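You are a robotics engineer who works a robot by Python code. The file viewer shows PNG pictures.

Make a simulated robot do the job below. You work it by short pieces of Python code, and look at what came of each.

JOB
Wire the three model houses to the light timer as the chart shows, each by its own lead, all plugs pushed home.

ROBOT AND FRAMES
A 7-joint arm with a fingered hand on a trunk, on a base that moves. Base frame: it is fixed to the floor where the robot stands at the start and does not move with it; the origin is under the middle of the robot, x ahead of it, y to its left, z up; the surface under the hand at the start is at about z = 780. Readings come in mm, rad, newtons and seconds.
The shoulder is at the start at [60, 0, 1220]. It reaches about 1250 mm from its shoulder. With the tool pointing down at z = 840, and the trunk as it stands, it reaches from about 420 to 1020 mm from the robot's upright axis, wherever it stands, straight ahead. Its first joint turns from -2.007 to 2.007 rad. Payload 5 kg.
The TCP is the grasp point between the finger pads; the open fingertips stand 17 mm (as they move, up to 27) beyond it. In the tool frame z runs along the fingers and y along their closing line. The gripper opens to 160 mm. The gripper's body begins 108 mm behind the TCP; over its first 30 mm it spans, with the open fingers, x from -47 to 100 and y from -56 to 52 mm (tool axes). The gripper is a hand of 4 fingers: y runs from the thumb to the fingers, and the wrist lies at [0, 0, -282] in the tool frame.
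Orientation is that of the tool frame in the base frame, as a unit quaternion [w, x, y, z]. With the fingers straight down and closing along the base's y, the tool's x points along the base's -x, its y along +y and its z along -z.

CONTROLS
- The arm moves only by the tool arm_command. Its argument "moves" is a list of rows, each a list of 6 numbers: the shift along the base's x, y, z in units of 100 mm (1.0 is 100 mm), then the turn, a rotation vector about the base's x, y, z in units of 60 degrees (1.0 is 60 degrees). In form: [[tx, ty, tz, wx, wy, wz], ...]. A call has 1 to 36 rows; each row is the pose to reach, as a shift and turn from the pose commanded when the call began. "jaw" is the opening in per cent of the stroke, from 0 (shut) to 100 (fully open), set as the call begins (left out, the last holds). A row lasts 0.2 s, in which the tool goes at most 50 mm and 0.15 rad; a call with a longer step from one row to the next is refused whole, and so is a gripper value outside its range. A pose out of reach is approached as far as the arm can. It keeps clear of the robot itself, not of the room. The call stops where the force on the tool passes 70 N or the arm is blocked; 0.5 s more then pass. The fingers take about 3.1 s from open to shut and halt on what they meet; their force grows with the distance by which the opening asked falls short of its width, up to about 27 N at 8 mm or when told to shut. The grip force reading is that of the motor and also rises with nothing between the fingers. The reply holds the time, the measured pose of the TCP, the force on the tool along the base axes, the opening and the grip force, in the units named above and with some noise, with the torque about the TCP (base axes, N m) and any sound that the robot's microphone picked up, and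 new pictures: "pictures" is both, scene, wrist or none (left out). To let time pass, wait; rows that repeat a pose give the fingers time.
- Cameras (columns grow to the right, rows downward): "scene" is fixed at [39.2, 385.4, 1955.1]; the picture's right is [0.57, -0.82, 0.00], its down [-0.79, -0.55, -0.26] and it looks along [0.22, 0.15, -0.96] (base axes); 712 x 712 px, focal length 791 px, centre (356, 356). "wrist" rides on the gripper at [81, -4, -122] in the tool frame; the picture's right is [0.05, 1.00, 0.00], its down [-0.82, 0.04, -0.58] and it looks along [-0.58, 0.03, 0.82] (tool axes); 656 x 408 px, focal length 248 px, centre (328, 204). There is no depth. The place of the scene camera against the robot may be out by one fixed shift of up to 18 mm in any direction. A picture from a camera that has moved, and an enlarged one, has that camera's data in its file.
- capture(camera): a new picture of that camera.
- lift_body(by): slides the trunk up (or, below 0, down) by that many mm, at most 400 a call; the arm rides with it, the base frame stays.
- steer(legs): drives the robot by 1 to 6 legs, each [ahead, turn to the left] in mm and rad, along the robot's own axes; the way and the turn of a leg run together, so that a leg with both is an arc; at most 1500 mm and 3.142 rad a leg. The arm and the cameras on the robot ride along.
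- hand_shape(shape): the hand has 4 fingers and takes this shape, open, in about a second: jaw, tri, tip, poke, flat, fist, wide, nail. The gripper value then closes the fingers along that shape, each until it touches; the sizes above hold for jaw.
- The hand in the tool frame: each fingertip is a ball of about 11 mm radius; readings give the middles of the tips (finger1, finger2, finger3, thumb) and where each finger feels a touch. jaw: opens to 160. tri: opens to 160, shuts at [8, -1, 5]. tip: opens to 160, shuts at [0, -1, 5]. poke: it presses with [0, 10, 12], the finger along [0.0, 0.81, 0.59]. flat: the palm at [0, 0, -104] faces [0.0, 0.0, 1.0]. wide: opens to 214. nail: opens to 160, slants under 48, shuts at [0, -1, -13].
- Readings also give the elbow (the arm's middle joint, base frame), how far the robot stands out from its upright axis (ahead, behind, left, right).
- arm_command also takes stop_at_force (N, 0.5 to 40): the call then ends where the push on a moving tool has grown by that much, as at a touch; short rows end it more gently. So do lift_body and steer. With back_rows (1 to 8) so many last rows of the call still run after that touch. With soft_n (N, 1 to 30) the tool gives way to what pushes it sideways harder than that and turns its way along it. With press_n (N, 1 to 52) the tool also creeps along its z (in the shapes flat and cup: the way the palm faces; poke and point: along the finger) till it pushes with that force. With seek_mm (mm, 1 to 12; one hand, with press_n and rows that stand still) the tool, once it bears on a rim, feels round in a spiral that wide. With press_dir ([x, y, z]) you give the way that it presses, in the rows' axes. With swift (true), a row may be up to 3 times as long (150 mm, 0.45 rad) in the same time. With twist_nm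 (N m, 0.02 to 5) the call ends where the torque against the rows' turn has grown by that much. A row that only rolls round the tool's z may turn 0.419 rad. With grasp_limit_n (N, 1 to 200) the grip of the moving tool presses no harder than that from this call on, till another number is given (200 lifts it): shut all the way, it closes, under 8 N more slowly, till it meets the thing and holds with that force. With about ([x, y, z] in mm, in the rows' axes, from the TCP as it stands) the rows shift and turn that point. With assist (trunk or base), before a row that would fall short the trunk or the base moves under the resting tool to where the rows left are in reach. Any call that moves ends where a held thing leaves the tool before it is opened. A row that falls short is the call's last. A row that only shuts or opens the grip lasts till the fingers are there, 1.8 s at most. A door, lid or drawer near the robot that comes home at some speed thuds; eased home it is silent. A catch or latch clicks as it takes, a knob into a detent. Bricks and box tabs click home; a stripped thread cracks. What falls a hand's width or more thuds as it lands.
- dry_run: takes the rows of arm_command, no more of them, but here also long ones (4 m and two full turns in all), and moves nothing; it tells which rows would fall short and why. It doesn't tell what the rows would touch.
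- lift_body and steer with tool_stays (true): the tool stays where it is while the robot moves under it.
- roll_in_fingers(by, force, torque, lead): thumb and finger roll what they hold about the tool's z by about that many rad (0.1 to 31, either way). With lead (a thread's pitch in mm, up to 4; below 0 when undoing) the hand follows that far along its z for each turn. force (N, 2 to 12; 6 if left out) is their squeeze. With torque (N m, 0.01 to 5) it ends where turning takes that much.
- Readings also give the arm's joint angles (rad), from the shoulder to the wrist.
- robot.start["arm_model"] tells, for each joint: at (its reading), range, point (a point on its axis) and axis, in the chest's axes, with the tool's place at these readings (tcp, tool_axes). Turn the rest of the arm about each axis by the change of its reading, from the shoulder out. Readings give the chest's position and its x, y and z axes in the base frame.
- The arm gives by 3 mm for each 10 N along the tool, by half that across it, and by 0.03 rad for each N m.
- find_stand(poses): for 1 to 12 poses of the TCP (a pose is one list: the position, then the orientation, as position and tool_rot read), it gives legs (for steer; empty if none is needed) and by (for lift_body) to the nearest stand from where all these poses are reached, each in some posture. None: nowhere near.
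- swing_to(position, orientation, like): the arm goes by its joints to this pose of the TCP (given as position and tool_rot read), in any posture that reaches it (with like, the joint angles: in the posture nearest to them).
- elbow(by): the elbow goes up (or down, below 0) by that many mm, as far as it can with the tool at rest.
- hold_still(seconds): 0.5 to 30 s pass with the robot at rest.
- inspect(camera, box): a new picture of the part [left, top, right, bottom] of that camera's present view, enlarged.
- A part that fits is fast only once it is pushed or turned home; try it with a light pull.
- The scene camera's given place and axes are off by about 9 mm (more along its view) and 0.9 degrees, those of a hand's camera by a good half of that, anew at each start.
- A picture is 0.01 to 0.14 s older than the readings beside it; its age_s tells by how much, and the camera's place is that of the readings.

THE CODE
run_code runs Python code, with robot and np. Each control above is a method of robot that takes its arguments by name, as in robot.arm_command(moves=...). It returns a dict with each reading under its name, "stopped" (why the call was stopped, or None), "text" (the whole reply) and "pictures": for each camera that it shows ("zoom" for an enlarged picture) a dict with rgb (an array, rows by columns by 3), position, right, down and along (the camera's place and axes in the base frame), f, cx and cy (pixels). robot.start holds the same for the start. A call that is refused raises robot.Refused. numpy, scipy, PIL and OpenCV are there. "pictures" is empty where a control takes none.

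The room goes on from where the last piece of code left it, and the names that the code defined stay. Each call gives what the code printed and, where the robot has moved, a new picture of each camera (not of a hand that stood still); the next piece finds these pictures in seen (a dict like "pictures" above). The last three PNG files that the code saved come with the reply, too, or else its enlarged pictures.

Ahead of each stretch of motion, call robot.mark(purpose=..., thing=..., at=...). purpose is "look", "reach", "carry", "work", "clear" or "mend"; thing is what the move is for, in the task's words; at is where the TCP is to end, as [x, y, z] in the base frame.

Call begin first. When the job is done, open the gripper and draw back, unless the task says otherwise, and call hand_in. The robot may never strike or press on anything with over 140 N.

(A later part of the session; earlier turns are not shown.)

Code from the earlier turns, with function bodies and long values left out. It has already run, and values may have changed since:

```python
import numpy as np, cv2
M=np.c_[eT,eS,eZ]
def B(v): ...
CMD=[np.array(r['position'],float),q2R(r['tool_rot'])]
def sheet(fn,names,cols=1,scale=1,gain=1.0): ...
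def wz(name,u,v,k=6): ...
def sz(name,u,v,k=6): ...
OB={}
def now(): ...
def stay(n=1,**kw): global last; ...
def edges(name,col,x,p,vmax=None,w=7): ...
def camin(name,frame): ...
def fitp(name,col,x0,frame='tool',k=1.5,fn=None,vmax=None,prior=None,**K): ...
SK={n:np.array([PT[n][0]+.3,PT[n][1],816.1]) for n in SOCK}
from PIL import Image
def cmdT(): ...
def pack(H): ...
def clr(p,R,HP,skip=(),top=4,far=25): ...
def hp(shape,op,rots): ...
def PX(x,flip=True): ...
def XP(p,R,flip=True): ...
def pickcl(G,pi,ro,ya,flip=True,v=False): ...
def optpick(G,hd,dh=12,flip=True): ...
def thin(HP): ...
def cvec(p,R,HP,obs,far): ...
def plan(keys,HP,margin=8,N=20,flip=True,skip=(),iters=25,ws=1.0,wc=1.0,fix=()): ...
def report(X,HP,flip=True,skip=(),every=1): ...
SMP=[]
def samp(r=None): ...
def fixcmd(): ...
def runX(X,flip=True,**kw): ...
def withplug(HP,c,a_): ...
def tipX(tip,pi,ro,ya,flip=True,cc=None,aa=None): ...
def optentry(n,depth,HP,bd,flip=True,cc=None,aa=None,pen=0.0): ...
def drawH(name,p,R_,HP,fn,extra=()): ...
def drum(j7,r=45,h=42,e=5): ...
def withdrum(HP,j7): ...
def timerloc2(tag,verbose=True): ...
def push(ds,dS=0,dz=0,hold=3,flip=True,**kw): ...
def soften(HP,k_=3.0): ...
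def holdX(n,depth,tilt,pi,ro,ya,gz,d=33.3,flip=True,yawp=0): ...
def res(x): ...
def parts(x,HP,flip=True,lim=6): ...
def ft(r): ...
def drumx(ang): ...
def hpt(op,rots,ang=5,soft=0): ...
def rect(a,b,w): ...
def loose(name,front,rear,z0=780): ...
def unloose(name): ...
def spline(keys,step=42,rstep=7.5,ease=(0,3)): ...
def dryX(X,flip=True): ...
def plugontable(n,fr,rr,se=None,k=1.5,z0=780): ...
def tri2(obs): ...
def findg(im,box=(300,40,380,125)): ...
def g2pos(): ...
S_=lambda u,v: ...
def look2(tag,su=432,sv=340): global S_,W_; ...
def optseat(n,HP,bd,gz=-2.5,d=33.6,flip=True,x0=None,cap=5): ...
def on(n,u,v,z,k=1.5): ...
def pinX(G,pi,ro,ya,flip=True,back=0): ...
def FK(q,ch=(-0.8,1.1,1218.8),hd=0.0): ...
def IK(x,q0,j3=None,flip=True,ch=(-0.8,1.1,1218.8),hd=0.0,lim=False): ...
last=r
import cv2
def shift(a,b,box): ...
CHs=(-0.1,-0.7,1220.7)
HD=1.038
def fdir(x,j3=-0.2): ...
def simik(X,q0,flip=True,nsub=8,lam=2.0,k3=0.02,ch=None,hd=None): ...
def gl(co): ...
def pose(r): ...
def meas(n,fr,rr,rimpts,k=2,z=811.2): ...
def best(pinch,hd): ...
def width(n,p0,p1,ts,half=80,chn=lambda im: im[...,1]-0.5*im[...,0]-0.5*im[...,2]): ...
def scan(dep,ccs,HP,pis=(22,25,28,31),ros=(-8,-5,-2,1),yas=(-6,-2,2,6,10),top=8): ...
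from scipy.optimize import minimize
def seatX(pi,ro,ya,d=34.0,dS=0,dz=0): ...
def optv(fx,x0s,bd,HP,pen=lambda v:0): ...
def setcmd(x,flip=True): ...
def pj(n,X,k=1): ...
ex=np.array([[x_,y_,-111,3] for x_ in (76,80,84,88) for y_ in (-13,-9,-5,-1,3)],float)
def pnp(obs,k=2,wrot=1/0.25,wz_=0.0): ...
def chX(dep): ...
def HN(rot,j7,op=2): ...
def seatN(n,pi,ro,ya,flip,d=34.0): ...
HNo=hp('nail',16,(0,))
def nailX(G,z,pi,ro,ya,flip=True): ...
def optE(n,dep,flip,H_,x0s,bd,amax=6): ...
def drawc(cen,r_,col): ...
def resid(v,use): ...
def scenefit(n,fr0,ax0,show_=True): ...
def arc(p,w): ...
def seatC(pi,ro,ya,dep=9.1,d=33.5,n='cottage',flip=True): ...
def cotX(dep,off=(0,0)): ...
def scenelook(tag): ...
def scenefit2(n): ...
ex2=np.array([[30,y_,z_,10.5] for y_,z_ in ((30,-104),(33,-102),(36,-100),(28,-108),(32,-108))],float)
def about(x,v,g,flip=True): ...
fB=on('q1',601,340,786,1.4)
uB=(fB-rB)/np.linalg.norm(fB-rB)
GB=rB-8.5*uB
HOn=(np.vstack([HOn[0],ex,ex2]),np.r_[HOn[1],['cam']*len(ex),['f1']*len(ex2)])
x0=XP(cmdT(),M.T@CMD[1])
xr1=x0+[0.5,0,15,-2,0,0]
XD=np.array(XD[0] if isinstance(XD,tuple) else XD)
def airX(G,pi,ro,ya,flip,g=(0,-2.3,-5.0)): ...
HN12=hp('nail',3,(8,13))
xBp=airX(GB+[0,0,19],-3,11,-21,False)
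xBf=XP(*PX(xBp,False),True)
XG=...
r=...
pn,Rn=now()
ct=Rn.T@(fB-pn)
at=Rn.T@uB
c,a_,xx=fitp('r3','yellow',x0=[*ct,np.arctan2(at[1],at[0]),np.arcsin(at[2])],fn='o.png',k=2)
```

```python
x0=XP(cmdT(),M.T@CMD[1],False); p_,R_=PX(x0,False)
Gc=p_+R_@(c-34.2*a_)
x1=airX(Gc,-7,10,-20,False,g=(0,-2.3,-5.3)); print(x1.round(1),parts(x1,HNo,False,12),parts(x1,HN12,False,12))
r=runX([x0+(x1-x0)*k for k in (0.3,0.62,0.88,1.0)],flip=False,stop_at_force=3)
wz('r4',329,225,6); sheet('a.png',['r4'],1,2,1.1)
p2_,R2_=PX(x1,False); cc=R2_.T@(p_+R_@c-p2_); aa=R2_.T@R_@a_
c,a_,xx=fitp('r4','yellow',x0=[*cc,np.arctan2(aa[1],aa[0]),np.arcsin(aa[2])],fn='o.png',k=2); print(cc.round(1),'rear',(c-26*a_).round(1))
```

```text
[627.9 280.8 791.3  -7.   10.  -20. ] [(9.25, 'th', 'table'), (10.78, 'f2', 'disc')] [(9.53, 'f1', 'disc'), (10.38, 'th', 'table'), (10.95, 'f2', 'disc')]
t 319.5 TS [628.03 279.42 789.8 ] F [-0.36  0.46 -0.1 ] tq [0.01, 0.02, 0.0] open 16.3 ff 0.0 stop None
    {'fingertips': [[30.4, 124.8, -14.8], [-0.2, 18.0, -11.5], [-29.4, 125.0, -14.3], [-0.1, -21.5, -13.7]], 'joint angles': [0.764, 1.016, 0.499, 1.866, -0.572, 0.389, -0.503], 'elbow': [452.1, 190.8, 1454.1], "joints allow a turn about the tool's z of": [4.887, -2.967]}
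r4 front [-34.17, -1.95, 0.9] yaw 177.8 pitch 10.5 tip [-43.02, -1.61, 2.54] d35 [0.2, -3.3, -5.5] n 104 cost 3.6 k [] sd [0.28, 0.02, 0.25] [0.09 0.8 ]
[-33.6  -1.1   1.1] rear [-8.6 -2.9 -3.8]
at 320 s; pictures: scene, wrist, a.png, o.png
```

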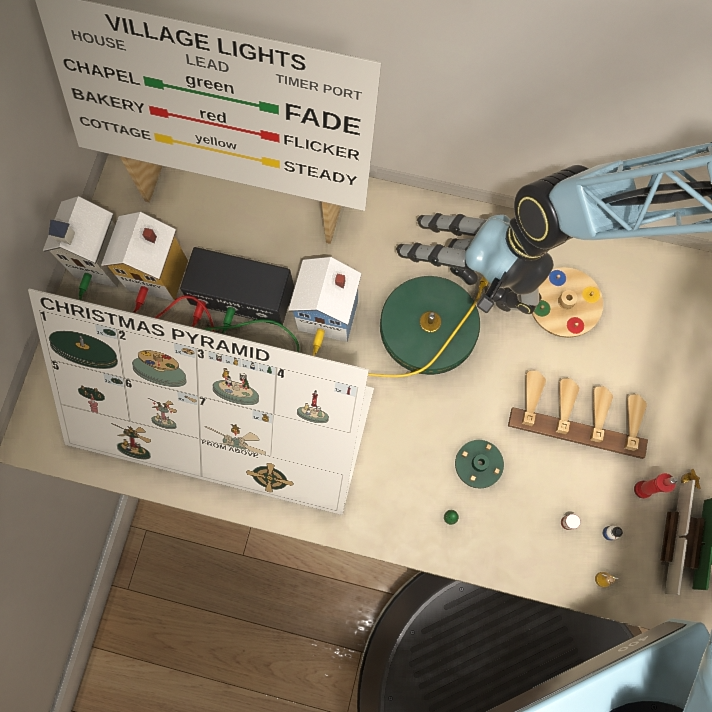

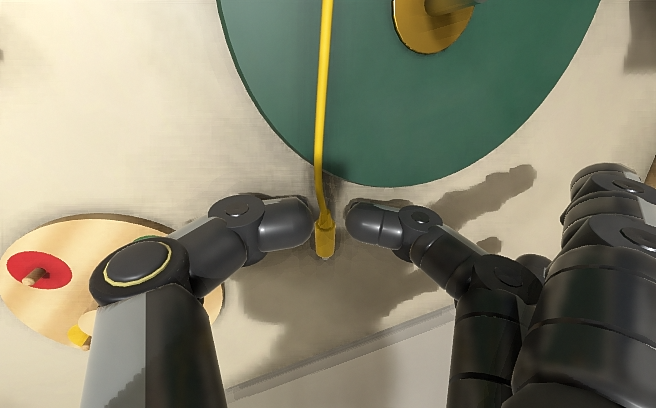

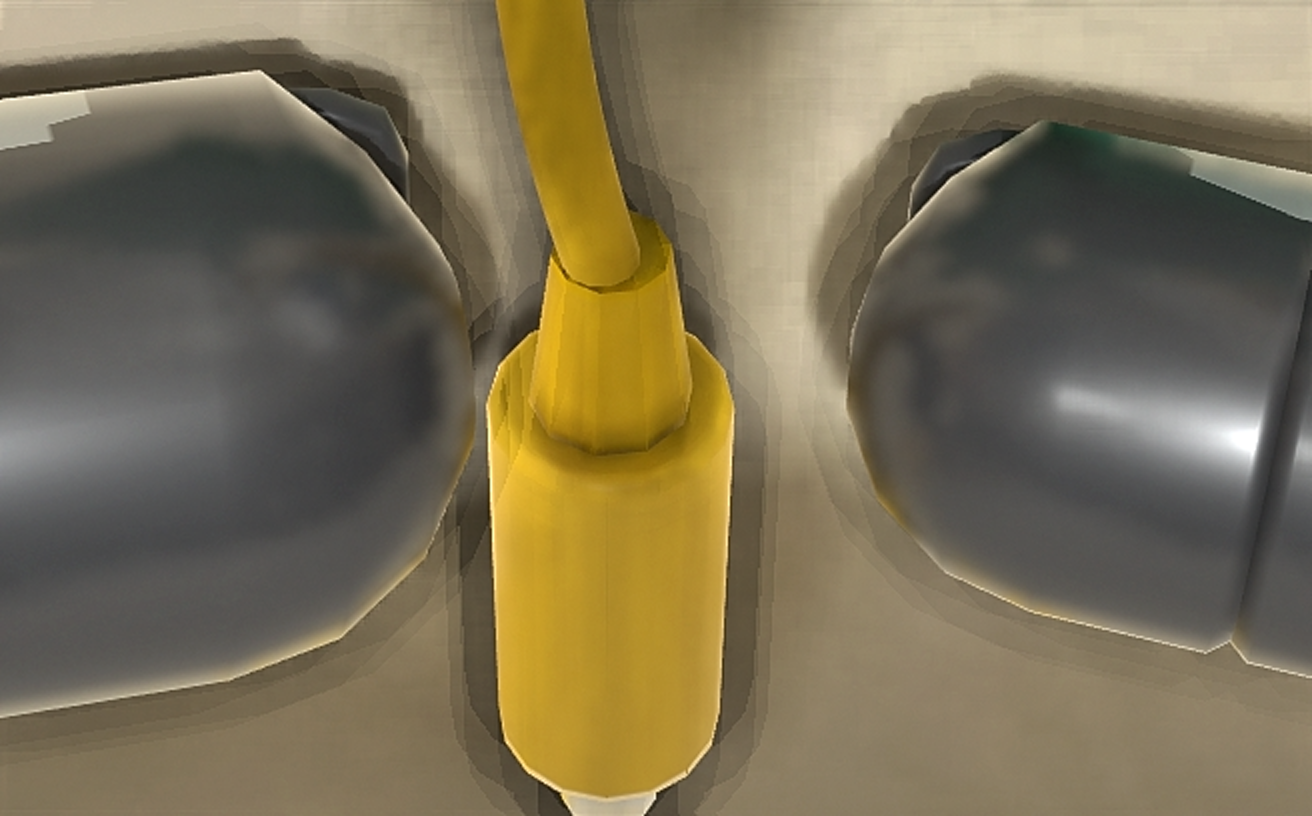

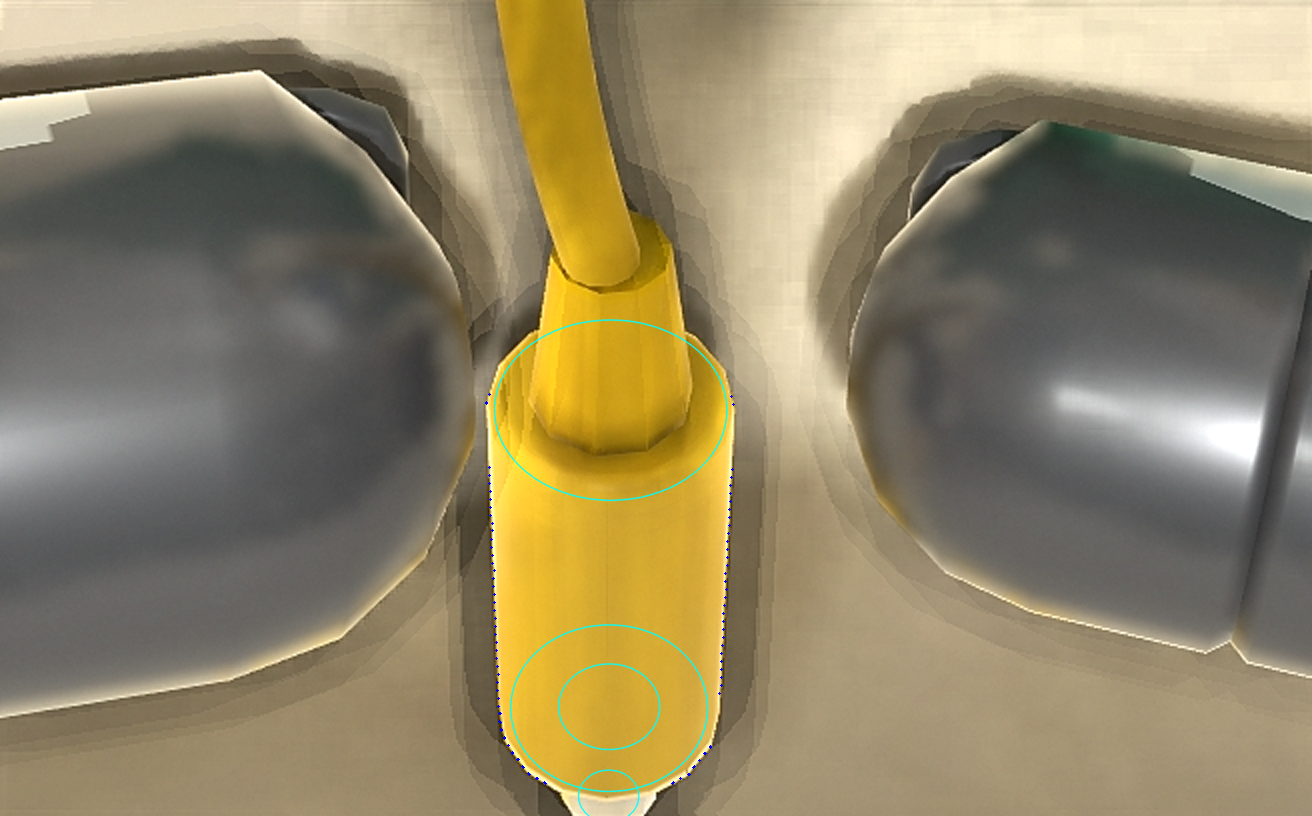

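```python
r=stay(4,jaw=0,grasp_limit_n=5)
x0=XP(cmdT(),M.T@CMD[1],False)
robot.mark(purpose='carry',thing='yellow lead plug to the STEADY port',at=[float(v) for v in B((461,591,812))])
r=runX([x0+[-0.25*k*k,0,8*k,0,0,0] for k in (1,2,3,4,5,6)],flip=False); samp(last)
wz('r5',329,240,6); sheet('a.png',['r5'],1,2,1.1)
```

```text
t 321.4 TS [627.72 279.43 789.8 ] F [-0.69  0.15  0.8 ] tq [-0.02, 0.01, 0.03] open 0.0 ff 5.3 stop None
    {'mean force': [-0.16, 0.07, -0.03], 'fingertips': [[29.7, 107.3, -1.8], [-0.1, 7.4, -11.2], [-29.5, 107.4, -2.1], [-0.4, -13.4, -13.0]], 'touch': [None, [-3.0, 0.9, -4.2], None, [-4.7, -3.6, -4.6]], 'joint angles': [0.764, 1.016, 0.499, 1.868, -0.572, 0.387, -0.503], 'elbow': [452.1, 190.8, 1454.1], "joints allow a turn about the tool's z of": [4.887, -2.967]}
t 323.1 TS [619.36 279.39 838.2 ] F [ 0.37 -0.14  0.1 ] tq [-0.02, 0.03, 0.02] open 0.0 ff 5.1 stop None
    {'fingertips': [[30.2, 100.4, 2.6], [-0.1, 7.4, -11.2], [-30.5, 100.8, 2.1], [-0.4, -13.4, -13.0]], 'touch': [None, [-1.7, -0.4, -4.3], None, [-4.3, -3.4, -5.2]], 'joint angles': [0.799, 0.934, 0.546, 1.909, -0.536, 0.44, -0.513], 'elbow': [435.0, 172.2, 1487.5], "joints allow a turn about the tool's z of": [4.887, -2.967]}
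n 4 last [ 0.2 -0.2  0.   0.   0.1 -0.1] [ 0.5 -1.4 -1.1 -0.1  0.1  0. ] mean [-0.47 -0.76 -0.34  0.05 -0.02  0.04]
at 323 s; pictures: scene, wrist, a.png
```

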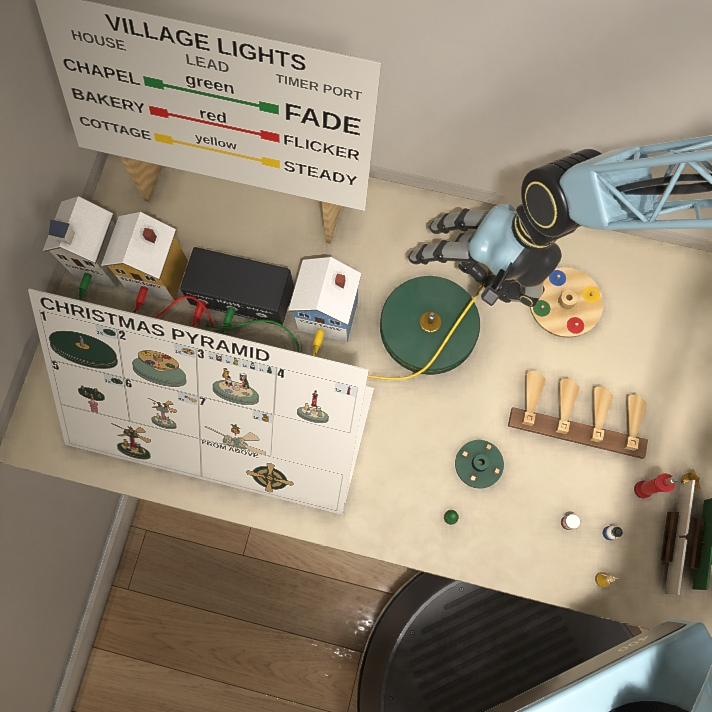

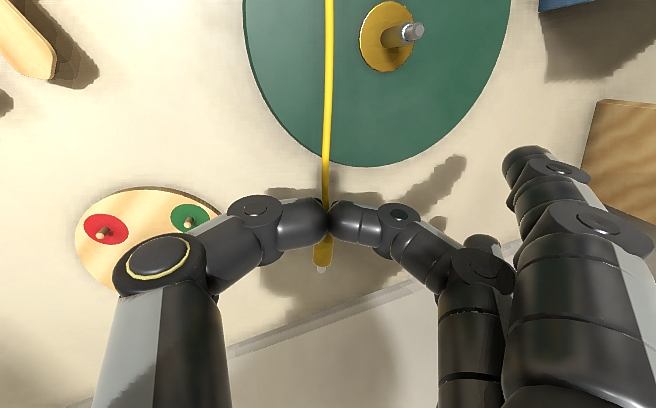

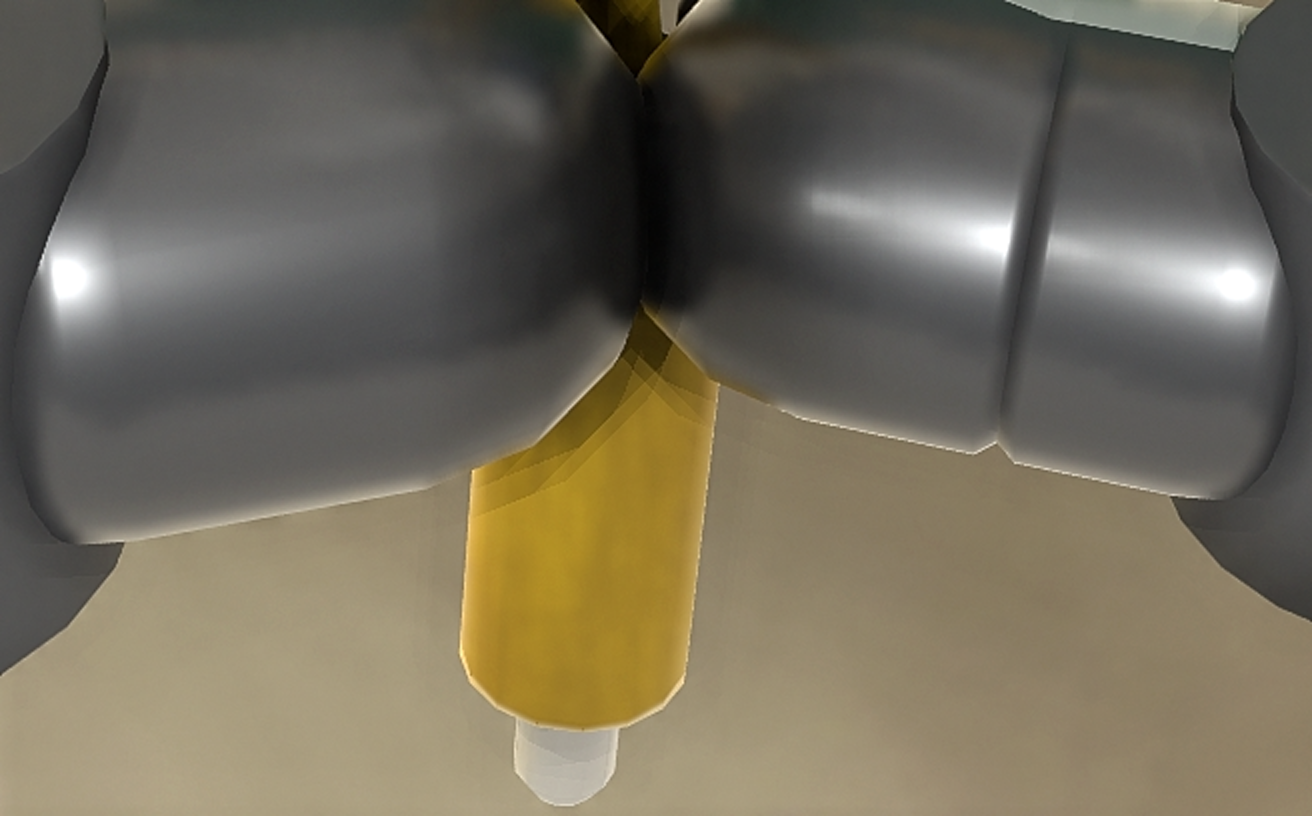

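```python
def fitB(n,x0,sidepts,frontpts,tippt,k=2,show_=True):
    # silhouette fit: side points tangent to the body, front points on the rim, pin end on the chamfered tip
    cam=camin(n,'tool'); f_=cam
    def ray(u,v):
        u,v=u/k,v/k; d=np.array(f_['along'])+np.array(f_['right'])*(u-f_['cx'])/f_['f']+np.array(f_['down'])*(v-f_['cy'])/f_['f']; return np.array(f_['position']),d/np.linalg.norm(d)
    return cam
wz('r6',326,248,6)
c,a_,xx=fitp('r6','yellow',x0=[-35,-5,-2,np.radians(184),np.radians(4)],fn='o.png',k=2)
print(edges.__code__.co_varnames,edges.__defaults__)
```

```text
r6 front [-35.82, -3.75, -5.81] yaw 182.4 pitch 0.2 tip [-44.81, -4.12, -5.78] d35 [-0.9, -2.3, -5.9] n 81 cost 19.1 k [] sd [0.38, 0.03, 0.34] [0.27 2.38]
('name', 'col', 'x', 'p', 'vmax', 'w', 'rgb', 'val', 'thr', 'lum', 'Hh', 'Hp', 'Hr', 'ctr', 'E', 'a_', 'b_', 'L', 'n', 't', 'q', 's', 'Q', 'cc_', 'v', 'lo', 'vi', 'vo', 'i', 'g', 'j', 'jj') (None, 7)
at 323 s; pictures: o.png
```

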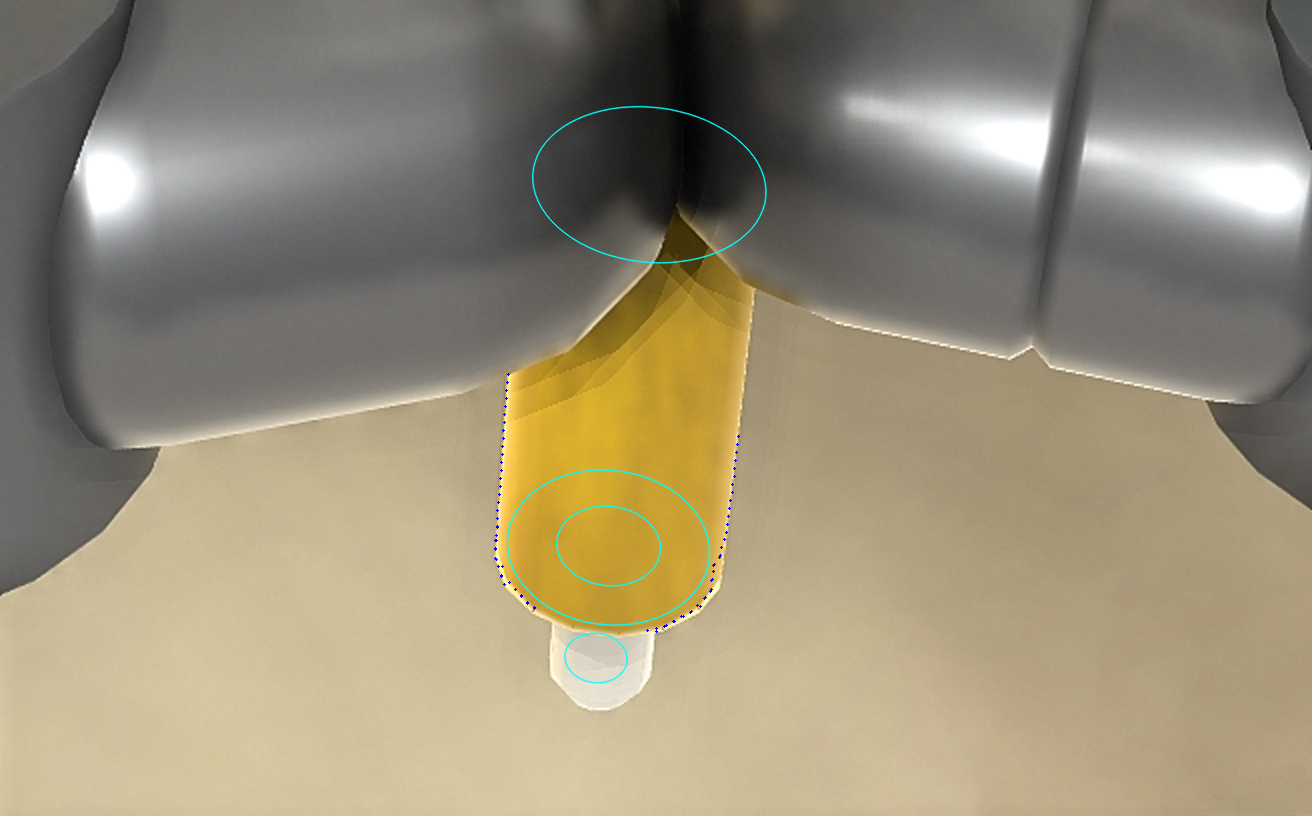

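```python
ya_,pi_=np.radians(182.4),np.radians(-4.4)
a_=np.array([np.cos(ya_)*np.cos(pi_),np.sin(ya_)*np.cos(pi_),np.sin(pi_)]); c=np.array([-35.2,-3.75,-6.8]); gq=c-35*a_; print(gq)
ex3=ex2.copy(); ex3[:,0]=-30
def HNs(rots,j7,op=2):
    H_=withdrum(hp('nail',op,rots),j7); return (np.vstack([H_[0],ex,ex2,ex3]),np.r_[H_[1],['cam']*len(ex),['f1']*len(ex2),['f3']*len(ex3)])
q,e=IK(np.array([461,591,812,4,12,8.]),np.array([-0.4,1.0,0,1.5,0,0.8,-0.8]),0.1,flip=False,ch=CHs,hd=HD); print(q.round(2))
HS=HNs((13,14.5),q[6])
for dep in (-5,0,3,6,9,10.5): optE('steady',dep,False,HS,[(3,12,7),(0,8,4)],[(-10,10),(-5,30),(-3,14)],amax=8)
def seatS(v,d=34.0):
    R_=PX(np.r_[0,0,0,v],False)[1]; return np.r_[np.array(SK['steady'])+[-d,0,0]-R_@np.array([0,-2.3,-4.3]),v]
for v in ((2,12,8),(4,12,8),(5.5,12,8),(2,10,11),(4,10,11),(4,13,11)):
    x=seatS(np.array(v,float)); print(x.round(1),parts(x,HS,False,8))
```

```text
[-0.33 -2.29 -4.11]
[-0.13  0.91  0.1   1.84  0.15  0.21 -0.99]
-5 [445.1 586.1 815.9  -8.2  12.1   7.1] ang 7.0 [(0.9, 'f3', 's_flicker'), (0.9, 'palm', 'cotroof'), (0.92, 'f3', 'p_flicker')]
0 [450.3 590.8 812.9  -4.2  12.4   2. ] ang 0.5 [(-0.46, 'f3', 'p_flicker'), (-0.46, 'palm', 'cotroof'), (3.88, 'f3', 's_flicker'), (3.98, 'f3', 'timer')]
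3 [453.3 590.7 812.8  -4.2  12.4   2.1] ang 0.4 [(-0.47, 'f3', 'p_flicker'), (-0.47, 'palm', 'cotroof'), (1.09, 'f3', 'timer'), (5.51, 'f3', 's_flicker')]
6 [456.3 590.2 812.5  -3.7  12.5   2.9] ang 0.5 [(-0.6, 'f3', 'p_flicker'), (-0.6, 'f3', 'timer'), (-0.6, 'palm', 'cotroof'), (6.47, 'f3', 's_flicker')]
9 [459.2 588.5 813.   -4.3  12.7   5. ] ang 2.6 [(-0.87, 'f3', 'p_flicker'), (-0.87, 'f3', 'timer'), (-0.87, 'palm', 'cotroof'), (5.83, 'f3', 's_flicker'), (6.45, 'th', 'cotroof')]
10.5 [460.6 586.9 814.5  -6.3  12.9   6.5] ang 5.1 [(-0.8, 'f3', 'timer'), (-0.8, 'palm', 'cotroof'), (-0.79, 'f3', 'p_flicker'), (-0.02, 'th', 'cotroof'), (5.01, 'f3', 's_flicker'), (5.57, 'th', 'cot')]
[460.9 590.5 812.4   2.   12.    8. ] [(1.97, 'f3', 'p_flicker'), (3.59, 'palm', 'cotroof'), (4.18, 'f3', 'timer'), (6.35, 'f3', 's_flicker'), (7.75, 'f2', 's_fade')]
[461.1 590.6 812.4   4.   12.    8. ] [(2.58, 'f3', 'p_flicker'), (4.51, 'palm', 'cotroof'), (4.76, 'f3', 'timer'), (7.05, 'f3', 's_flicker'), (7.81, 'f2', 's_fade')]
[461.2 590.6 812.4   5.5  12.    8. ] [(3.07, 'f3', 'p_flicker'), (4.62, 'palm', 'cotroof'), (5.25, 'f3', 'timer'), (7.58, 'f3', 's_flicker'), (7.85, 'f2', 's_fade')]
[460.8 590.4 812.3   2.   10.   11. ] [(0.28, 'f3', 'p_flicker'), (2.91, 'f3', 's_flicker'), (6.92, 'f2', 's_fade'), (7.81, 'th', 'cotroof'), (7.86, 'th', 'cot')]
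[460.9 590.4 812.3   4.   10.   11. ] [(0.92, 'f3', 'p_flicker'), (3.58, 'f3', 's_flicker'), (7.03, 'f2', 's_fade')]
[460.9 590.6 812.4   4.   13.   11. ] [(2.58, 'palm', 'cotroof'), (4.17, 'f3', 'p_flicker'), (6.9, 'f3', 's_flicker')]
at 323 s; pictures: none, as the robot has not moved
```

```python
import inspect as _ins
print(XP(cmdT(),M.T@CMD[1],False), c, a_, gq)
```

```text
[618.89 280.77 839.28  -7.    10.   -20.  ] [-35.2   -3.75  -6.8 ] [-1.   -0.04 -0.08] [-0.33 -2.29 -4.11]
at 323 s; pictures: none, as the robot has not moved
```

```python
x0=XP(cmdT(),M.T@CMD[1],False)
HPp=withplug(HS,c,a_)
print({k:(v if not hasattr(v,'shape') else v.shape) for k,v in OB.items()})
for (pi,ro,ya) in [(2,12,7),(1,12,6),(3,12,7)]:
  for dep in (-30,-20,-12,-6,0):
    x=tipX(np.array(SK['steady'])+[dep,0,0],pi,ro,ya,False,c,a_)
    print((pi,ro,ya),dep,x.round(1),parts(x,HS,False,7))
```

```text
.float64(813.7120553820419))]), 's_flicker': (0, np.float64(458.2), np.float64(469.2), [(np.float64(682.762921498341), np.float64(817.492967693809)), (np.float64(680.7929676938089), np.float64(819.4629214983411)), (np.float64(678.007032306191), np.float64(819.4629214983411)), (np.float64(676.0370785016589), np.float64(817.492967693809)), (np.float64(676.0370785016589), np.float64(814.7070323061911)), (np.float64(678.007032306191), np.float64(812.737078501659)), (np.float64(680.7929676938089), np.float64(812.737078501659)), (np.float64(682.762921498341), np.float64(814.7070323061911))]), 'p_bakery': (0, np.float64(468.7869835505931), np.float64(494.7869835505931), [(np.float64(775.8658449369148), np.float64(818.4879446179582)), (np.float64(772.4887812720025), np.float64(821.8650082828705)), (np.float64(767.7128920360861), np.float64(821.8650082828705)), (np.float64(764.3358283711739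), np.float64(818.4879446179582)), (np.float64(764.3358283711739), np.float64(813.7120553820419)), (np.float64(767.7128920360861), np.float64(810.3349917171296)), (np.float64(772.4887812720025), np.float64(810.3349917171296)), (np.float64(775.8658449369148), np.float64(813.7120553820419))]), 's_bakery': (0, np.float64(457.7869835505931), np.float64(468.7869835505931), [(np.float64(773.4637581523854), np.float64(817.492967693809)), (np.float64(771.4938043478533), np.float64(819.4629214983411)), (np.float64(768.7078689602354), np.float64(819.4629214983411)), (np.float64(766.7379151557033), np.float64(817.492967693809)), (np.float64(766.7379151557033), np.float64(814.7070323061911)), (np.float64(768.7078689602354), np.float64(812.737078501659)), (np.float64(771.4938043478533), np.float64(812.737078501659)), (np.float64(773.4637581523854), np.float64(814.7070323061911))]), 'p_fade': (0, np.float64(469.2), np.float64(495.2), [(np.float64(639.1650082828704), np.float64(818.4879446179582)), (np.float64(635.7879446179581), np.float64(821.8650082828705)), (np.float64(631.0120553820418), np.float64(821.8650082828705)), (np.float64(627.6349917171295), np.float64(818.4879446179582)), (np.float64(627.6349917171295), np.float64(813.7120553820419)), (np.float64(631.0120553820418), np.float64(810.3349917171296)), (np.float64(635.7879446179581), np.float64(810.3349917171296)), (np.float64(639.1650082828704), np.float64(813.7120553820419))]), 's_fade': (0, np.float64(458.2), np.float64(469.2), [(np.float64(636.762921498341), np.float64(817.492967693809)), (np.float64(634.7929676938089), np.float64(819.4629214983411)), (np.float64(632.007032306191), np.float64(819.4629214983411)), (np.float64(630.0370785016589), np.float64(817.492967693809)), (np.float64(630.0370785016589), np.float64(814.7070323061911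)), (np.float64(632.007032306191), np.float64(812.737078501659)), (np.float64(634.7929676938089), np.float64(812.737078501659)), (np.float64(636.762921498341), np.float64(814.7070323061911))]), 'p_chapel': (0, np.float64(468.6781579715927), np.float64(494.6781579715927), [(np.float64(866.0192666488323), np.float64(818.4879446179582)), (np.float64(862.64220298392), np.float64(821.8650082828705)), (np.float64(857.8663137480037), np.float64(821.8650082828705)), (np.float64(854.4892500830914), np.float64(818.4879446179582)), (np.float64(854.4892500830914), np.float64(813.7120553820419)), (np.float64(857.8663137480037), np.float64(810.3349917171296)), (np.float64(862.64220298392), np.float64(810.3349917171296)), (np.float64(866.0192666488323), np.float64(813.7120553820419))]), 's_chapel': (0, np.float64(457.6781579715927), np.float64(468.6781579715927), [(np.float64(863.6171798643029), np.float64(817.492967693809)), (np.float64(861.6472260597708), np.float64(819.4629214983411)), (np.float64(858.8612906721529), np.float64(819.4629214983411)), (np.float64(856.8913368676208), np.float64(817.492967693809)), (np.float64(856.8913368676208), np.float64(814.7070323061911)), (np.float64(858.8612906721529), np.float64(812.737078501659)), (np.float64(861.6472260597708), np.float64(812.737078501659)), (np.float64(863.6171798643029), np.float64(814.7070323061911))]), 'p_cottage': (0, np.float64(469.2771313829756), np.float64(495.2771313829756), [(np.float64(500.786180854261), np.float64(818.4879446179582)), (np.float64(497.4091171893487), np.float64(821.8650082828705)), (np.float64(492.63322795343237), np.float64(821.8650082828705)), (np.float64(489.2561642885201), np.float64(818.4879446179582)), (np.float64(489.2561642885201), np.float64(813.7120553820419)), (np.float64(492.63322795343237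), np.float64(810.3349917171296)), (np.float64(497.4091171893487), np.float64(810.3349917171296)), (np.float64(500.786180854261), np.float64(813.7120553820419))]), 's_cottage': (0, np.float64(458.2771313829756), np.float64(469.2771313829756), [(np.float64(498.38409406973165), np.float64(817.492967693809)), (np.float64(496.4141402651995), np.float64(819.4629214983411)), (np.float64(493.6282048775816), np.float64(819.4629214983411)), (np.float64(491.6582510730494), np.float64(817.492967693809)), (np.float64(491.6582510730494), np.float64(814.7070323061911)), (np.float64(493.6282048775816), np.float64(812.737078501659)), (np.float64(496.4141402651995), np.float64(812.737078501659)), (np.float64(498.38409406973165), np.float64(814.7070323061911))])}
(2, 12, 7) -30 [420.8 587.9 808.1   2.   12.    7. ] [(-4.79, 'link6', 'placard'), (-4.75, 'cam', 'placard'), (-1.16, 'wrist', 'placard'), (2.72, 'flange', 'placard')]
(2, 12, 7) -20 [430.8 587.9 808.1   2.   12.    7. ] [(-4.97, 'cam', 'placard'), (-3.6, 'link6', 'placard'), (0.4, 'wrist', 'placard'), (2.99, 'f3', 's_flicker')]
(2, 12, 7) -12 [438.8 587.9 808.1   2.   12.    7. ] [(-4.6, 'cam', 'placard'), (-0.61, 'f3', 's_flicker'), (2.12, 'palm', 'cotroof'), (2.2, 'link6', 'placard'), (3.79, 'f3', 'p_flicker'), (4.11, 'wrist', 'placard')]
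(2, 12, 7) -6 [444.8 587.9 808.1   2.   12.    7. ] [(-0.8, 'f3', 'p_flicker'), (-0.71, 'f3', 's_flicker'), (-0.25, 'cam', 'placard'), (0.29, 'palm', 'cotroof'), (6.48, 'wrist', 'placard')]
(2, 12, 7) 0 [450.8 587.9 808.1   2.   12.    7. ] [(-3.1, 'f3', 'p_flicker'), (-0.71, 'f3', 's_flicker'), (-0.39, 'palm', 'cotroof'), (4.94, 'cam', 'placard')]
(1, 12, 6) -30 [420.7 588.5 808.9   1.   12.    6. ] [(-4.88, 'cam', 'placard'), (-4.73, 'link6', 'placard'), (1.57, 'wrist', 'placard'), (4.7, 'flange', 'placard')]
(1, 12, 6) -20 [430.7 588.5 808.9   1.   12.    6. ] [(-4.98, 'cam', 'placard'), (-0.77, 'link6', 'placard'), (2.32, 'f3', 's_flicker'), (3.32, 'wrist', 'placard')]
(1, 12, 6) -12 [438.7 588.5 808.9   1.   12.    6. ] [(-4.92, 'cam', 'placard'), (-0.27, 'f3', 's_flicker'), (1.78, 'palm', 'cotroof'), (2.74, 'f3', 'p_flicker'), (5.6, 'link6', 'placard'), (6.64, 'wrist', 'placard')]
(1, 12, 6) -6 [444.7 588.5 808.9   1.   12.    6. ] [(-1.35, 'f3', 'p_flicker'), (-0.27, 'f3', 's_flicker'), (0.07, 'cam', 'placard'), (0.39, 'palm', 'cotroof')]
(1, 12, 6) 0 [450.7 588.5 808.9   1.   12.    6. ] [(-2.68, 'f3', 'p_flicker'), (-0.21, 'f3', 's_flicker'), (-0.13, 'palm', 'cotroof'), (5.27, 'cam', 'placard')]
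(3, 12, 7) -30 [420.9 588.1 807.4   3.   12.    7. ] [(-4.82, 'cam', 'placard'), (-4.08, 'wrist', 'placard'), (-4.03, 'link6', 'placard'), (0.11, 'flange', 'placard')]
(3, 12, 7) -20 [430.9 588.1 807.4   3.   12.    7. ] [(-4.69, 'cam', 'placard'), (-4.16, 'link6', 'placard'), (-0.83, 'wrist', 'placard'), (2.78, 'f3', 's_flicker')]
(3, 12, 7) -12 [438.9 588.1 807.4   3.   12.    7. ] [(-4.96, 'cam', 'placard'), (-1.81, 'link6', 'placard'), (-0.75, 'f3', 's_flicker'), (1.02, 'wrist', 'placard'), (3.48, 'palm', 'cotroof'), (3.57, 'f3', 'p_flicker')]
(3, 12, 7) -6 [444.9 588.1 807.4   3.   12.    7. ] [(-1.03, 'cam', 'placard'), (-1.01, 'f3', 'p_flicker'), (-0.82, 'f3', 's_flicker'), (0.1, 'palm', 'cotroof'), (3.05, 'wrist', 'placard'), (4.07, 'link6', 'placard')]
(3, 12, 7) 0 [450.9 588.1 807.4   3.   12.    7. ] [(-3.22, 'f3', 'p_flicker'), (-0.82, 'f3', 's_flicker'), (-0.61, 'palm', 'cotroof'), (4.17, 'cam', 'placard'), (5.99, 'wrist', 'placard')]
at 323 s; pictures: none, as the robot has not moved
```

```python
s=robot.capture(camera='scene')['pictures']['scene']; w=robot.capture(camera='wrist')['pictures']['wrist']
Image.fromarray(cv2.resize(s['rgb'],None,fx=1.5,fy=1.5,interpolation=cv2.INTER_CUBIC)).save('s.png')
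Image.fromarray(cv2.resize(w['rgb'],None,fx=2,fy=2,interpolation=cv2.INTER_CUBIC)).save('w.png')
```

```text
at 323 s; pictures: s.png, w.png
```

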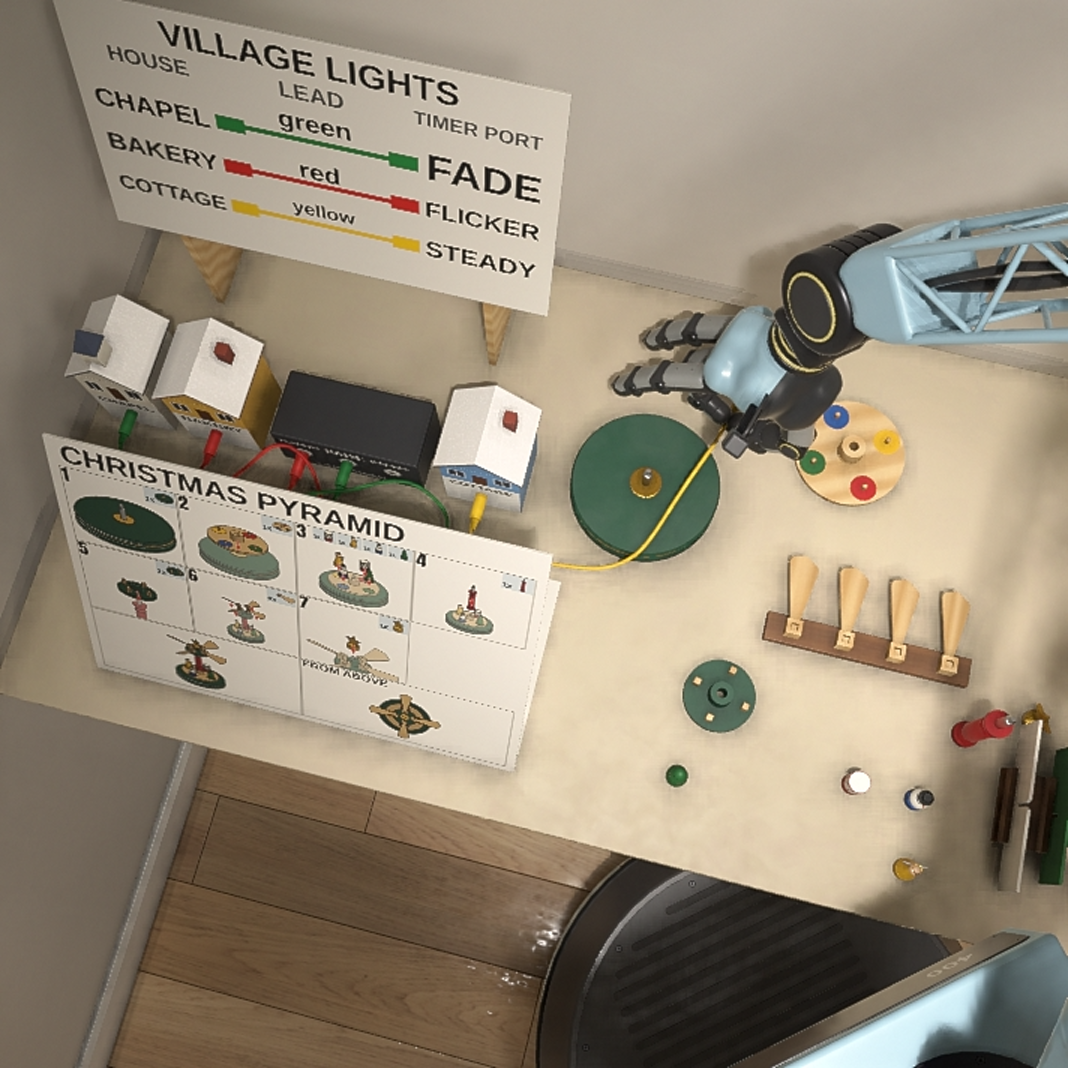

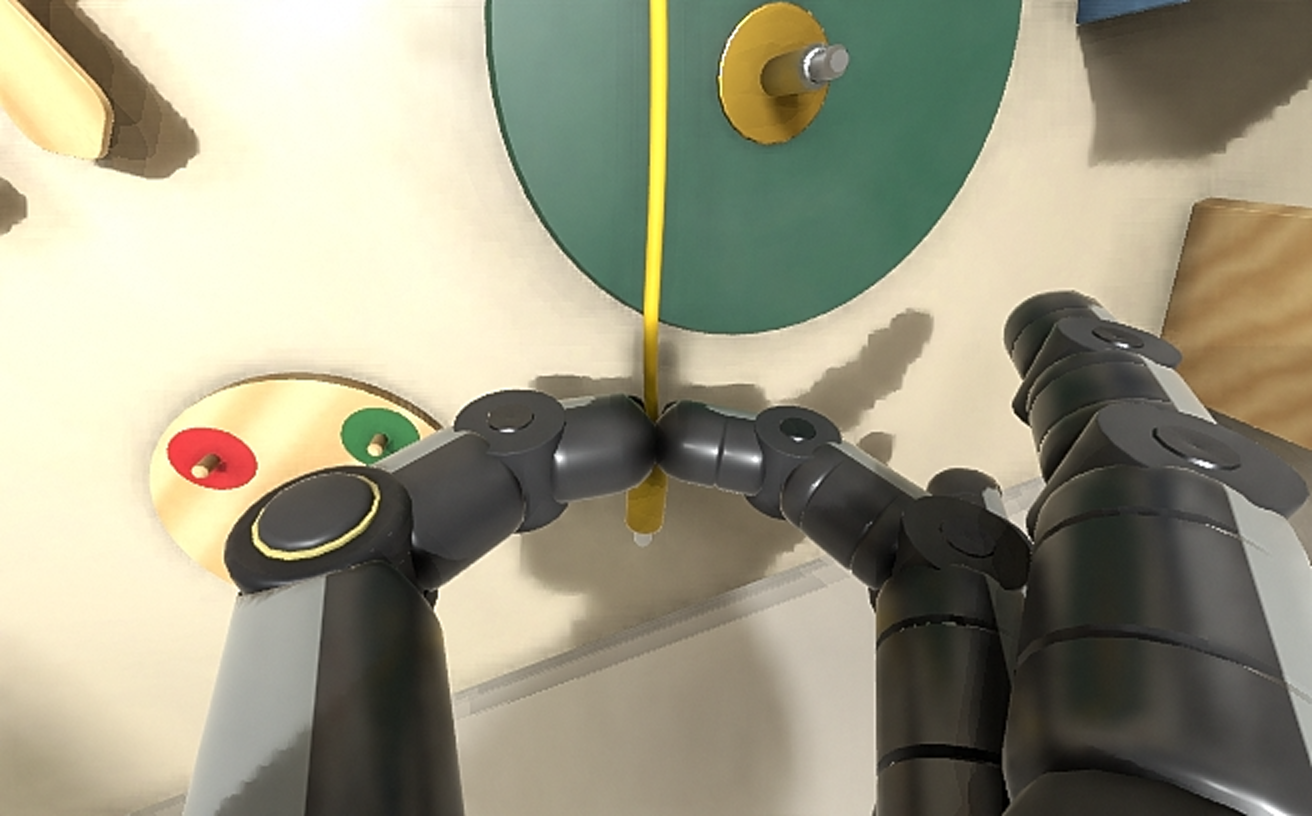

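```python
print(list(OB.keys())); print(np.unique(HS[1],return_counts=True))
for k in ['placard','cotroof','timer']:
    print(k,np.array(OB[k][3]).round(1).tolist(),OB[k][:3])
```

```text
['cot', 'cotroof', 'bak', 'bakroof', 'chap', 'chaproof', 'timer', 'tower', 'chim1', 'chim2', 'placard', 'plate', 'rib1', 'rib2', 'wall', 'back', 'table', 'chart', 'disc', 'dpin', 'hub', 'tree', 'rack', 'platter', 'shaft', 'bsock', 'blades', 'spire0', 'spire1', 'spire2', 'spire3', 'spire4', 'p_flicker', 's_flicker', 'p_bakery', 's_bakery', 'p_fade', 's_fade', 'p_chapel', 's_chapel', 'p_cottage', 's_cottage']
(array(['blk', 'cam', 'f1', 'f2', 'f3', 'flange', 'link6', 'palm', 'th',
       'wrist'], dtype='<U6'), array([ 80, 170,  63,  29,  63,   9,  72, 734,  30, 100]))
placard [[396.7, 1043.5], [393.2, 1045.5], [240.7, 781.4], [245.4, 781.4]] (1, 399.5, 821)
cotroof [[452.1, 880.0], [537.7, 880.0], [537.7, 885.0], [494.9, 920.5], [452.1, 885.0]] (0, 491.7, 570.5)
timer [[558.4, 780.0], [708.2, 780.0], [708.2, 850.3], [558.4, 850.3]] (0, 495.2, 563)
at 323 s; pictures: none, as the robot has not moved
```

```python
def optT(tip,x0s,H_,bd=[(-25,10),(-10,35),(-25,25)],amax=90,cap=10):
    def ang(v):
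        R_=PX(np.array([0,0,0,*v],float),False)[1]; return np.degrees(np.arccos((R_@a_)[0]))
    best_=None
    for x0_ in x0s:
        s_=minimize(lambda v:-min(clr(*PX(tipX(tip,*v,False,c,a_),False),H_)[0][0],cap)+0.05*ang(v)+max(0,ang(v)-amax),x0_,method='Nelder-Mead',bounds=bd,options=dict(initial_simplex=np.array(x0_)+np.vstack([np.zeros(3),np.diag([-2,4,2])]),xatol=0.1,fatol=0.03,maxfev=200))
        if best_ is None or s_.fun<best_.fun: best_=s_
    x=tipX(tip,*best_.x,False,c,a_); print(np.round(tip,1),x.round(1),'ang',ang(best_.x).round(1),parts(x,H_,False,9)); return x
sk=np.array(SK['steady'])
for d in [(-12,0,0),(-8,0,0),(-4,0,0),(0,0,0),(-8,-15,5),(-8,-15,15),(-10,-40,15),(-10,-60,20),(-10,-92,22)]:
    optT(sk+d,[(-3,12,6),(-6,5,0),(-4,20,10)],HS)
```

```text
[483.2 587.4 816.1] [439.  578.1 815.4  -8.    8.   17.4] ang 16.0 []
[487.2 587.4 816.1] [443.6 576.4 811.8  -3.4   7.1  20.1] ang 17.7 [(8.83, 'palm', 'cotroof'), (8.84, 'th', 'cotroof'), (8.89, 'cam', 'placard'), (8.92, 'f3', 's_flicker')]
[491.2 587.4 816.1] [446.3 583.4 819.  -12.3  12.3   9.7] ang 12.1 [(1.29, 'f3', 's_flicker'), (1.29, 'palm', 'cotroof'), (1.46, 'th', 'cotroof'), (3.96, 'f3', 'p_flicker'), (8.75, 'th', 'cot')]
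[495.2 587.4 816.1] [450.2 583.6 817.2  -9.8  12.5  10. ] ang 10.5 [(0.86, 'palm', 'cotroof'), (0.88, 'th', 'cotroof'), (1.06, 'f3', 's_flicker'), (1.08, 'f3', 'p_flicker'), (7.41, 'th', 'cot')]
[487.2 572.4 821.1] [443.  563.4 820.5  -8.6   3.3  16.9] ang 15.3 [(7.27, 'cam', 'placard'), (7.27, 'th', 'cotroof'), (7.3, 'f3', 's_flicker')]
[487.2 572.4 831.1] [442.3 571.4 835.4 -14.4   8.3   5.9] ang 11.3 [(8.95, 'f3', 'p_flicker'), (8.96, 'cam', 'placard')]
[485.2 547.4 831.1] [440.3 544.6 834.6 -13.8   2.5   8.7] ang 11.6 [(4.91, 'cam', 'placard'), (4.91, 'palm', 'cotroof'), (4.95, 'f3', 's_fade'), (8.83, 'th', 'cotroof')]
[485.2 527.4 836.1] [440.2 524.3 834.8  -4.9  28.   10.8] ang 9.1 [(7.75, 'palm', 'cotroof'), (7.76, 'th', 's_cottage'), (7.78, 'cam', 'placard')]
[485.2 495.4 838.1] [440.2 493.6 835.9  -2.5  35.   10.7] ang 7.6 []
at 323 s; pictures: none, as the robot has not moved
```

```python
print(OB['rib1'], OB['dpin'])
xe=tipX(sk+[-10,0,1],-5,9,14,False,c,a_); print(xe.round(1),parts(xe,HS,False,12))
keys=[x0,[585,280,875,-8,10,-15],[500,300,885,-10,12,-5],[452,380,868,-12,18,5],[441,470,845,-8,30,8],[440,524,838,-6,26,10],[440,555,832,-10,12,12],xe]
OB_save=dict(OB)
X=plan(keys,HPp,8,30,False,ws=1.0,iters=40)
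report(X,HPp,False)
```

```text
(1, 483, 486, [(425.7, 784), (365.7, 987), (246.7, 784)]) (2, 780.0, 843, [(544, 334), (554, 334), (554, 344), (544, 344)])
[440.6 581.1 814.2  -5.    9.   14. ] [(3.02, 'f3', 's_flicker'), (5.34, 'cam', 'placard'), (7.39, 'palm', 'cotroof')]
0 [618.9, 280.8, 839.3, -7.0, 10.0, -20.0] [(25, '', '')] mid 25
1 [606.5, 285.6, 842.7, -7.2, 11.9, -17.5] [(25, '', '')] mid 25
2 [594.1, 290.5, 846.2, -7.5, 13.8, -15.1] [(25, '', '')] mid 25
3 [581.7, 295.4, 849.6, -7.7, 15.7, -12.6] [(36.84, 'f2', 'dpin')] mid 32.77
4 [569.6, 300.6, 853.1, -8.0, 17.5, -10.2] [(29.44, 'f2', 'dpin')] mid 27.08
5 [557.5, 305.9, 856.5, -8.3, 19.2, -7.9] [(25.83, 'f2', 'dpin')] mid 25.58
6 [545.8, 311.4, 860.0, -8.6, 20.8, -5.6] [(25.93, 'f2', 'dpin')] mid 25.94
7 [534.3, 317.2, 863.4, -9.0, 22.3, -3.3] [(24.63, 'plug', 'dpin')] mid 23.2
8 [523.1, 323.4, 866.8, -9.4, 23.7, -1.2] [(21.93, 'plug', 'dpin'), (26.39, 'f3', 'cotroof')] mid 21.28
9 [512.4, 330.0, 870.0, -9.9, 24.8, 0.9] [(21.33, 'plug', 'dpin'), (23.16, 'f3', 'cotroof')] mid 21.55
10 [502.1, 337.0, 873.1, -10.4, 25.8, 2.8] [(20.43, 'f3', 'cotroof'), (24.44, 'plug', 'dpin')] mid 19.31
11 [492.5, 344.6, 875.9, -11.0, 26.5, 4.6] [(18.22, 'f3', 'cotroof'), (24.59, 'f3', 'chim1')] mid 16.61
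12 [483.5, 352.8, 878.4, -11.6, 27.0, 6.1] [(15.01, 'f3', 'cotroof'), (27.85, 'f3', 'chim1')] mid 12.78
13 [475.3, 361.7, 880.5, -12.3, 27.1, 7.5] [(10.55, 'f3', 'cotroof'), (37.54, 'f3', 'chim1')] mid 8.16
14 [468.1, 371.4, 881.9, -13.1, 26.9, 8.6] [(7.19, 'f3', 'cotroof'), (39.94, 'f1', 'rib1')] mid 6.65
15 [462.0, 382.0, 882.5, -13.9, 26.4, 9.3] [(7.77, 'f3', 'cotroof'), (28.72, 'f1', 'rib1')] mid 8.94
16 [456.9, 393.4, 882.4, -14.8, 25.5, 9.8] [(10.11, 'f3', 'cotroof'), (18.87, 'f1', 'rib1')] mid 10.34
17 [452.7, 405.5, 881.6, -15.6, 24.3, 10.1] [(9.67, 'f3', 'cotroof'), (12.65, 'f1', 'rib1')] mid 8.72
18 [449.3, 418.2, 880.3, -16.5, 22.9, 10.1] [(8.11, 'f3', 'cotroof'), (13.33, 'f1', 'rib1')] mid 7.53
19 [446.7, 431.2, 878.4, -17.3, 21.2, 10.0] [(7.61, 'f3', 'cotroof'), (18.15, 'plug', 'cot')] mid 8.12
20 [444.9, 444.7, 875.9, -18.0, 19.5, 9.9] [(8.36, 'plug', 'cot'), (9.54, 'f3', 'cotroof')] mid 7.02
21 [443.6, 458.4, 873.0, -18.5, 17.6, 9.6] [(7.68, 'plug', 'cot'), (7.74, 'cam', 'placard')] mid 7.74
22 [442.7, 472.3, 869.5, -18.9, 15.7, 9.3] [(7.77, 'cam', 'placard'), (8.51, 'plug', 'cot')] mid 7.8
23 [442.2, 486.3, 865.5, -18.9, 13.9, 9.1] [(7.87, 'cam', 'placard'), (8.99, 'plug', 'cot')] mid 7.87
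24 [441.8, 500.3, 861.0, -18.6, 12.1, 9.1] [(7.89, 'cam', 'placard'), (9.25, 'plug', 'cot')] mid 7.77
25 [441.6, 514.4, 855.9, -17.8, 10.6, 9.2] [(7.67, 'cam', 'placard'), (9.39, 'plug', 'cot')] mid 7.34
26 [441.3, 528.5, 850.0, -16.5, 9.3, 9.7] [(7.03, 'cam', 'placard'), (8.09, 'th', 'cotroof')] mid 6.5
27 [441.0, 542.5, 843.2, -14.5, 8.4, 10.5] [(5.67, 'th', 'cotroof'), (6.0, 'cam', 'placard')] mid 3.55
28 [441.2, 556.3, 834.7, -12.0, 8.1, 12.0] [(6.0, 'cam', 'placard'), (6.14, 'palm', 'cotroof')] mid 6.02
29 [441.3, 568.9, 824.7, -8.8, 8.5, 13.2] [(6.17, 'cam', 'placard'), (6.68, 'f3', 's_flicker')] mid 3.67
30 [440.6, 581.1, 814.2, -5.0, 9.0, 14.0] [(3.02, 'f3', 's_flicker'), (5.34, 'cam', 'placard')] mid 3.67
at 323 s; pictures: none, as the robot has not moved
```

```python
XC=X.copy()
Y=spline(XC[:21],step=24,rstep=5,ease=(2,3))
report(Y,HPp,False)
_=dryX(Y,False)
print(last['joints'] if 'joints' in last else last.keys())
```

```text
0 [612.5, 283.3, 841.0, -7.1, 11.0, -18.7] [(25, '', '')] mid 25
1 [599.7, 288.2, 844.6, -7.4, 13.0, -16.2] [(25, '', '')] mid 25
2 [580.4, 296.0, 850.0, -7.7, 15.9, -12.4] [(35.87, 'f2', 'dpin')] mid 29.91
3 [560.8, 304.4, 855.6, -8.2, 18.8, -8.5] [(26.4, 'f2', 'dpin')] mid 25.62
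4 [540.8, 313.9, 861.5, -8.8, 21.5, -4.6] [(26.19, 'plug', 'dpin')] mid 23.69
5 [521.0, 324.6, 867.4, -9.5, 23.9, -0.8] [(21.6, 'plug', 'dpin'), (25.69, 'f3', 'cotroof')] mid 21.29
6 [502.2, 336.9, 873.1, -10.4, 25.8, 2.8] [(20.46, 'f3', 'cotroof'), (24.38, 'plug', 'dpin')] mid 17.99
7 [484.9, 351.4, 878.1, -11.5, 26.9, 5.9] [(15.59, 'f3', 'cotroof'), (27.07, 'f3', 'chim1')] mid 10.94
8 [469.9, 368.8, 881.6, -12.9, 27.0, 8.3] [(7.71, 'f3', 'cotroof'), (42.96, 'f1', 'rib1')] mid 6.14
9 [458.7, 389.0, 882.5, -14.4, 25.9, 9.6] [(9.47, 'f3', 'cotroof'), (22.41, 'f1', 'rib1')] mid 9.89
10 [451.2, 410.9, 881.1, -16.0, 23.7, 10.1] [(8.9, 'f3', 'cotroof'), (11.78, 'f1', 'rib1')] mid 7.75
11 [447.4, 427.7, 879.0, -17.1, 21.7, 10.1] [(7.54, 'f3', 'cotroof'), (17.14, 'f1', 'rib1')] mid 7.64
12 [445.6, 439.0, 877.0, -17.7, 20.2, 9.9] [(8.43, 'f3', 'cotroof'), (11.82, 'plug', 'cot')] mid 8.83
13 [444.9, 444.7, 875.9, -18.0, 19.5, 9.9] [(8.36, 'plug', 'cot'), (9.54, 'f3', 'cotroof')] mid 8.83
every row is in reach
fingertips at the last pose, as now bent (base frame): [[187.0, 636.0, 916.0], [260.0, 577.0, 888.0], [233.0, 672.0, 898.0], [271.0, 560.0, 882.0]]
dict_keys(['stopped', 'text', 'time', 'position', 'tool_rot', 'wrist_force', 'torque', 'opening', 'finger_force', 'shape', 'fingertips', 'touch', 'joint angles', 'elbow', "joints allow a turn about the tool's z of", 'trunk travel left (down, up)', 'robot x, y, heading', 'stands out', 'chest position', 'chest axes', 'pictures'])
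at 323 s; pictures: scene, wrist
```

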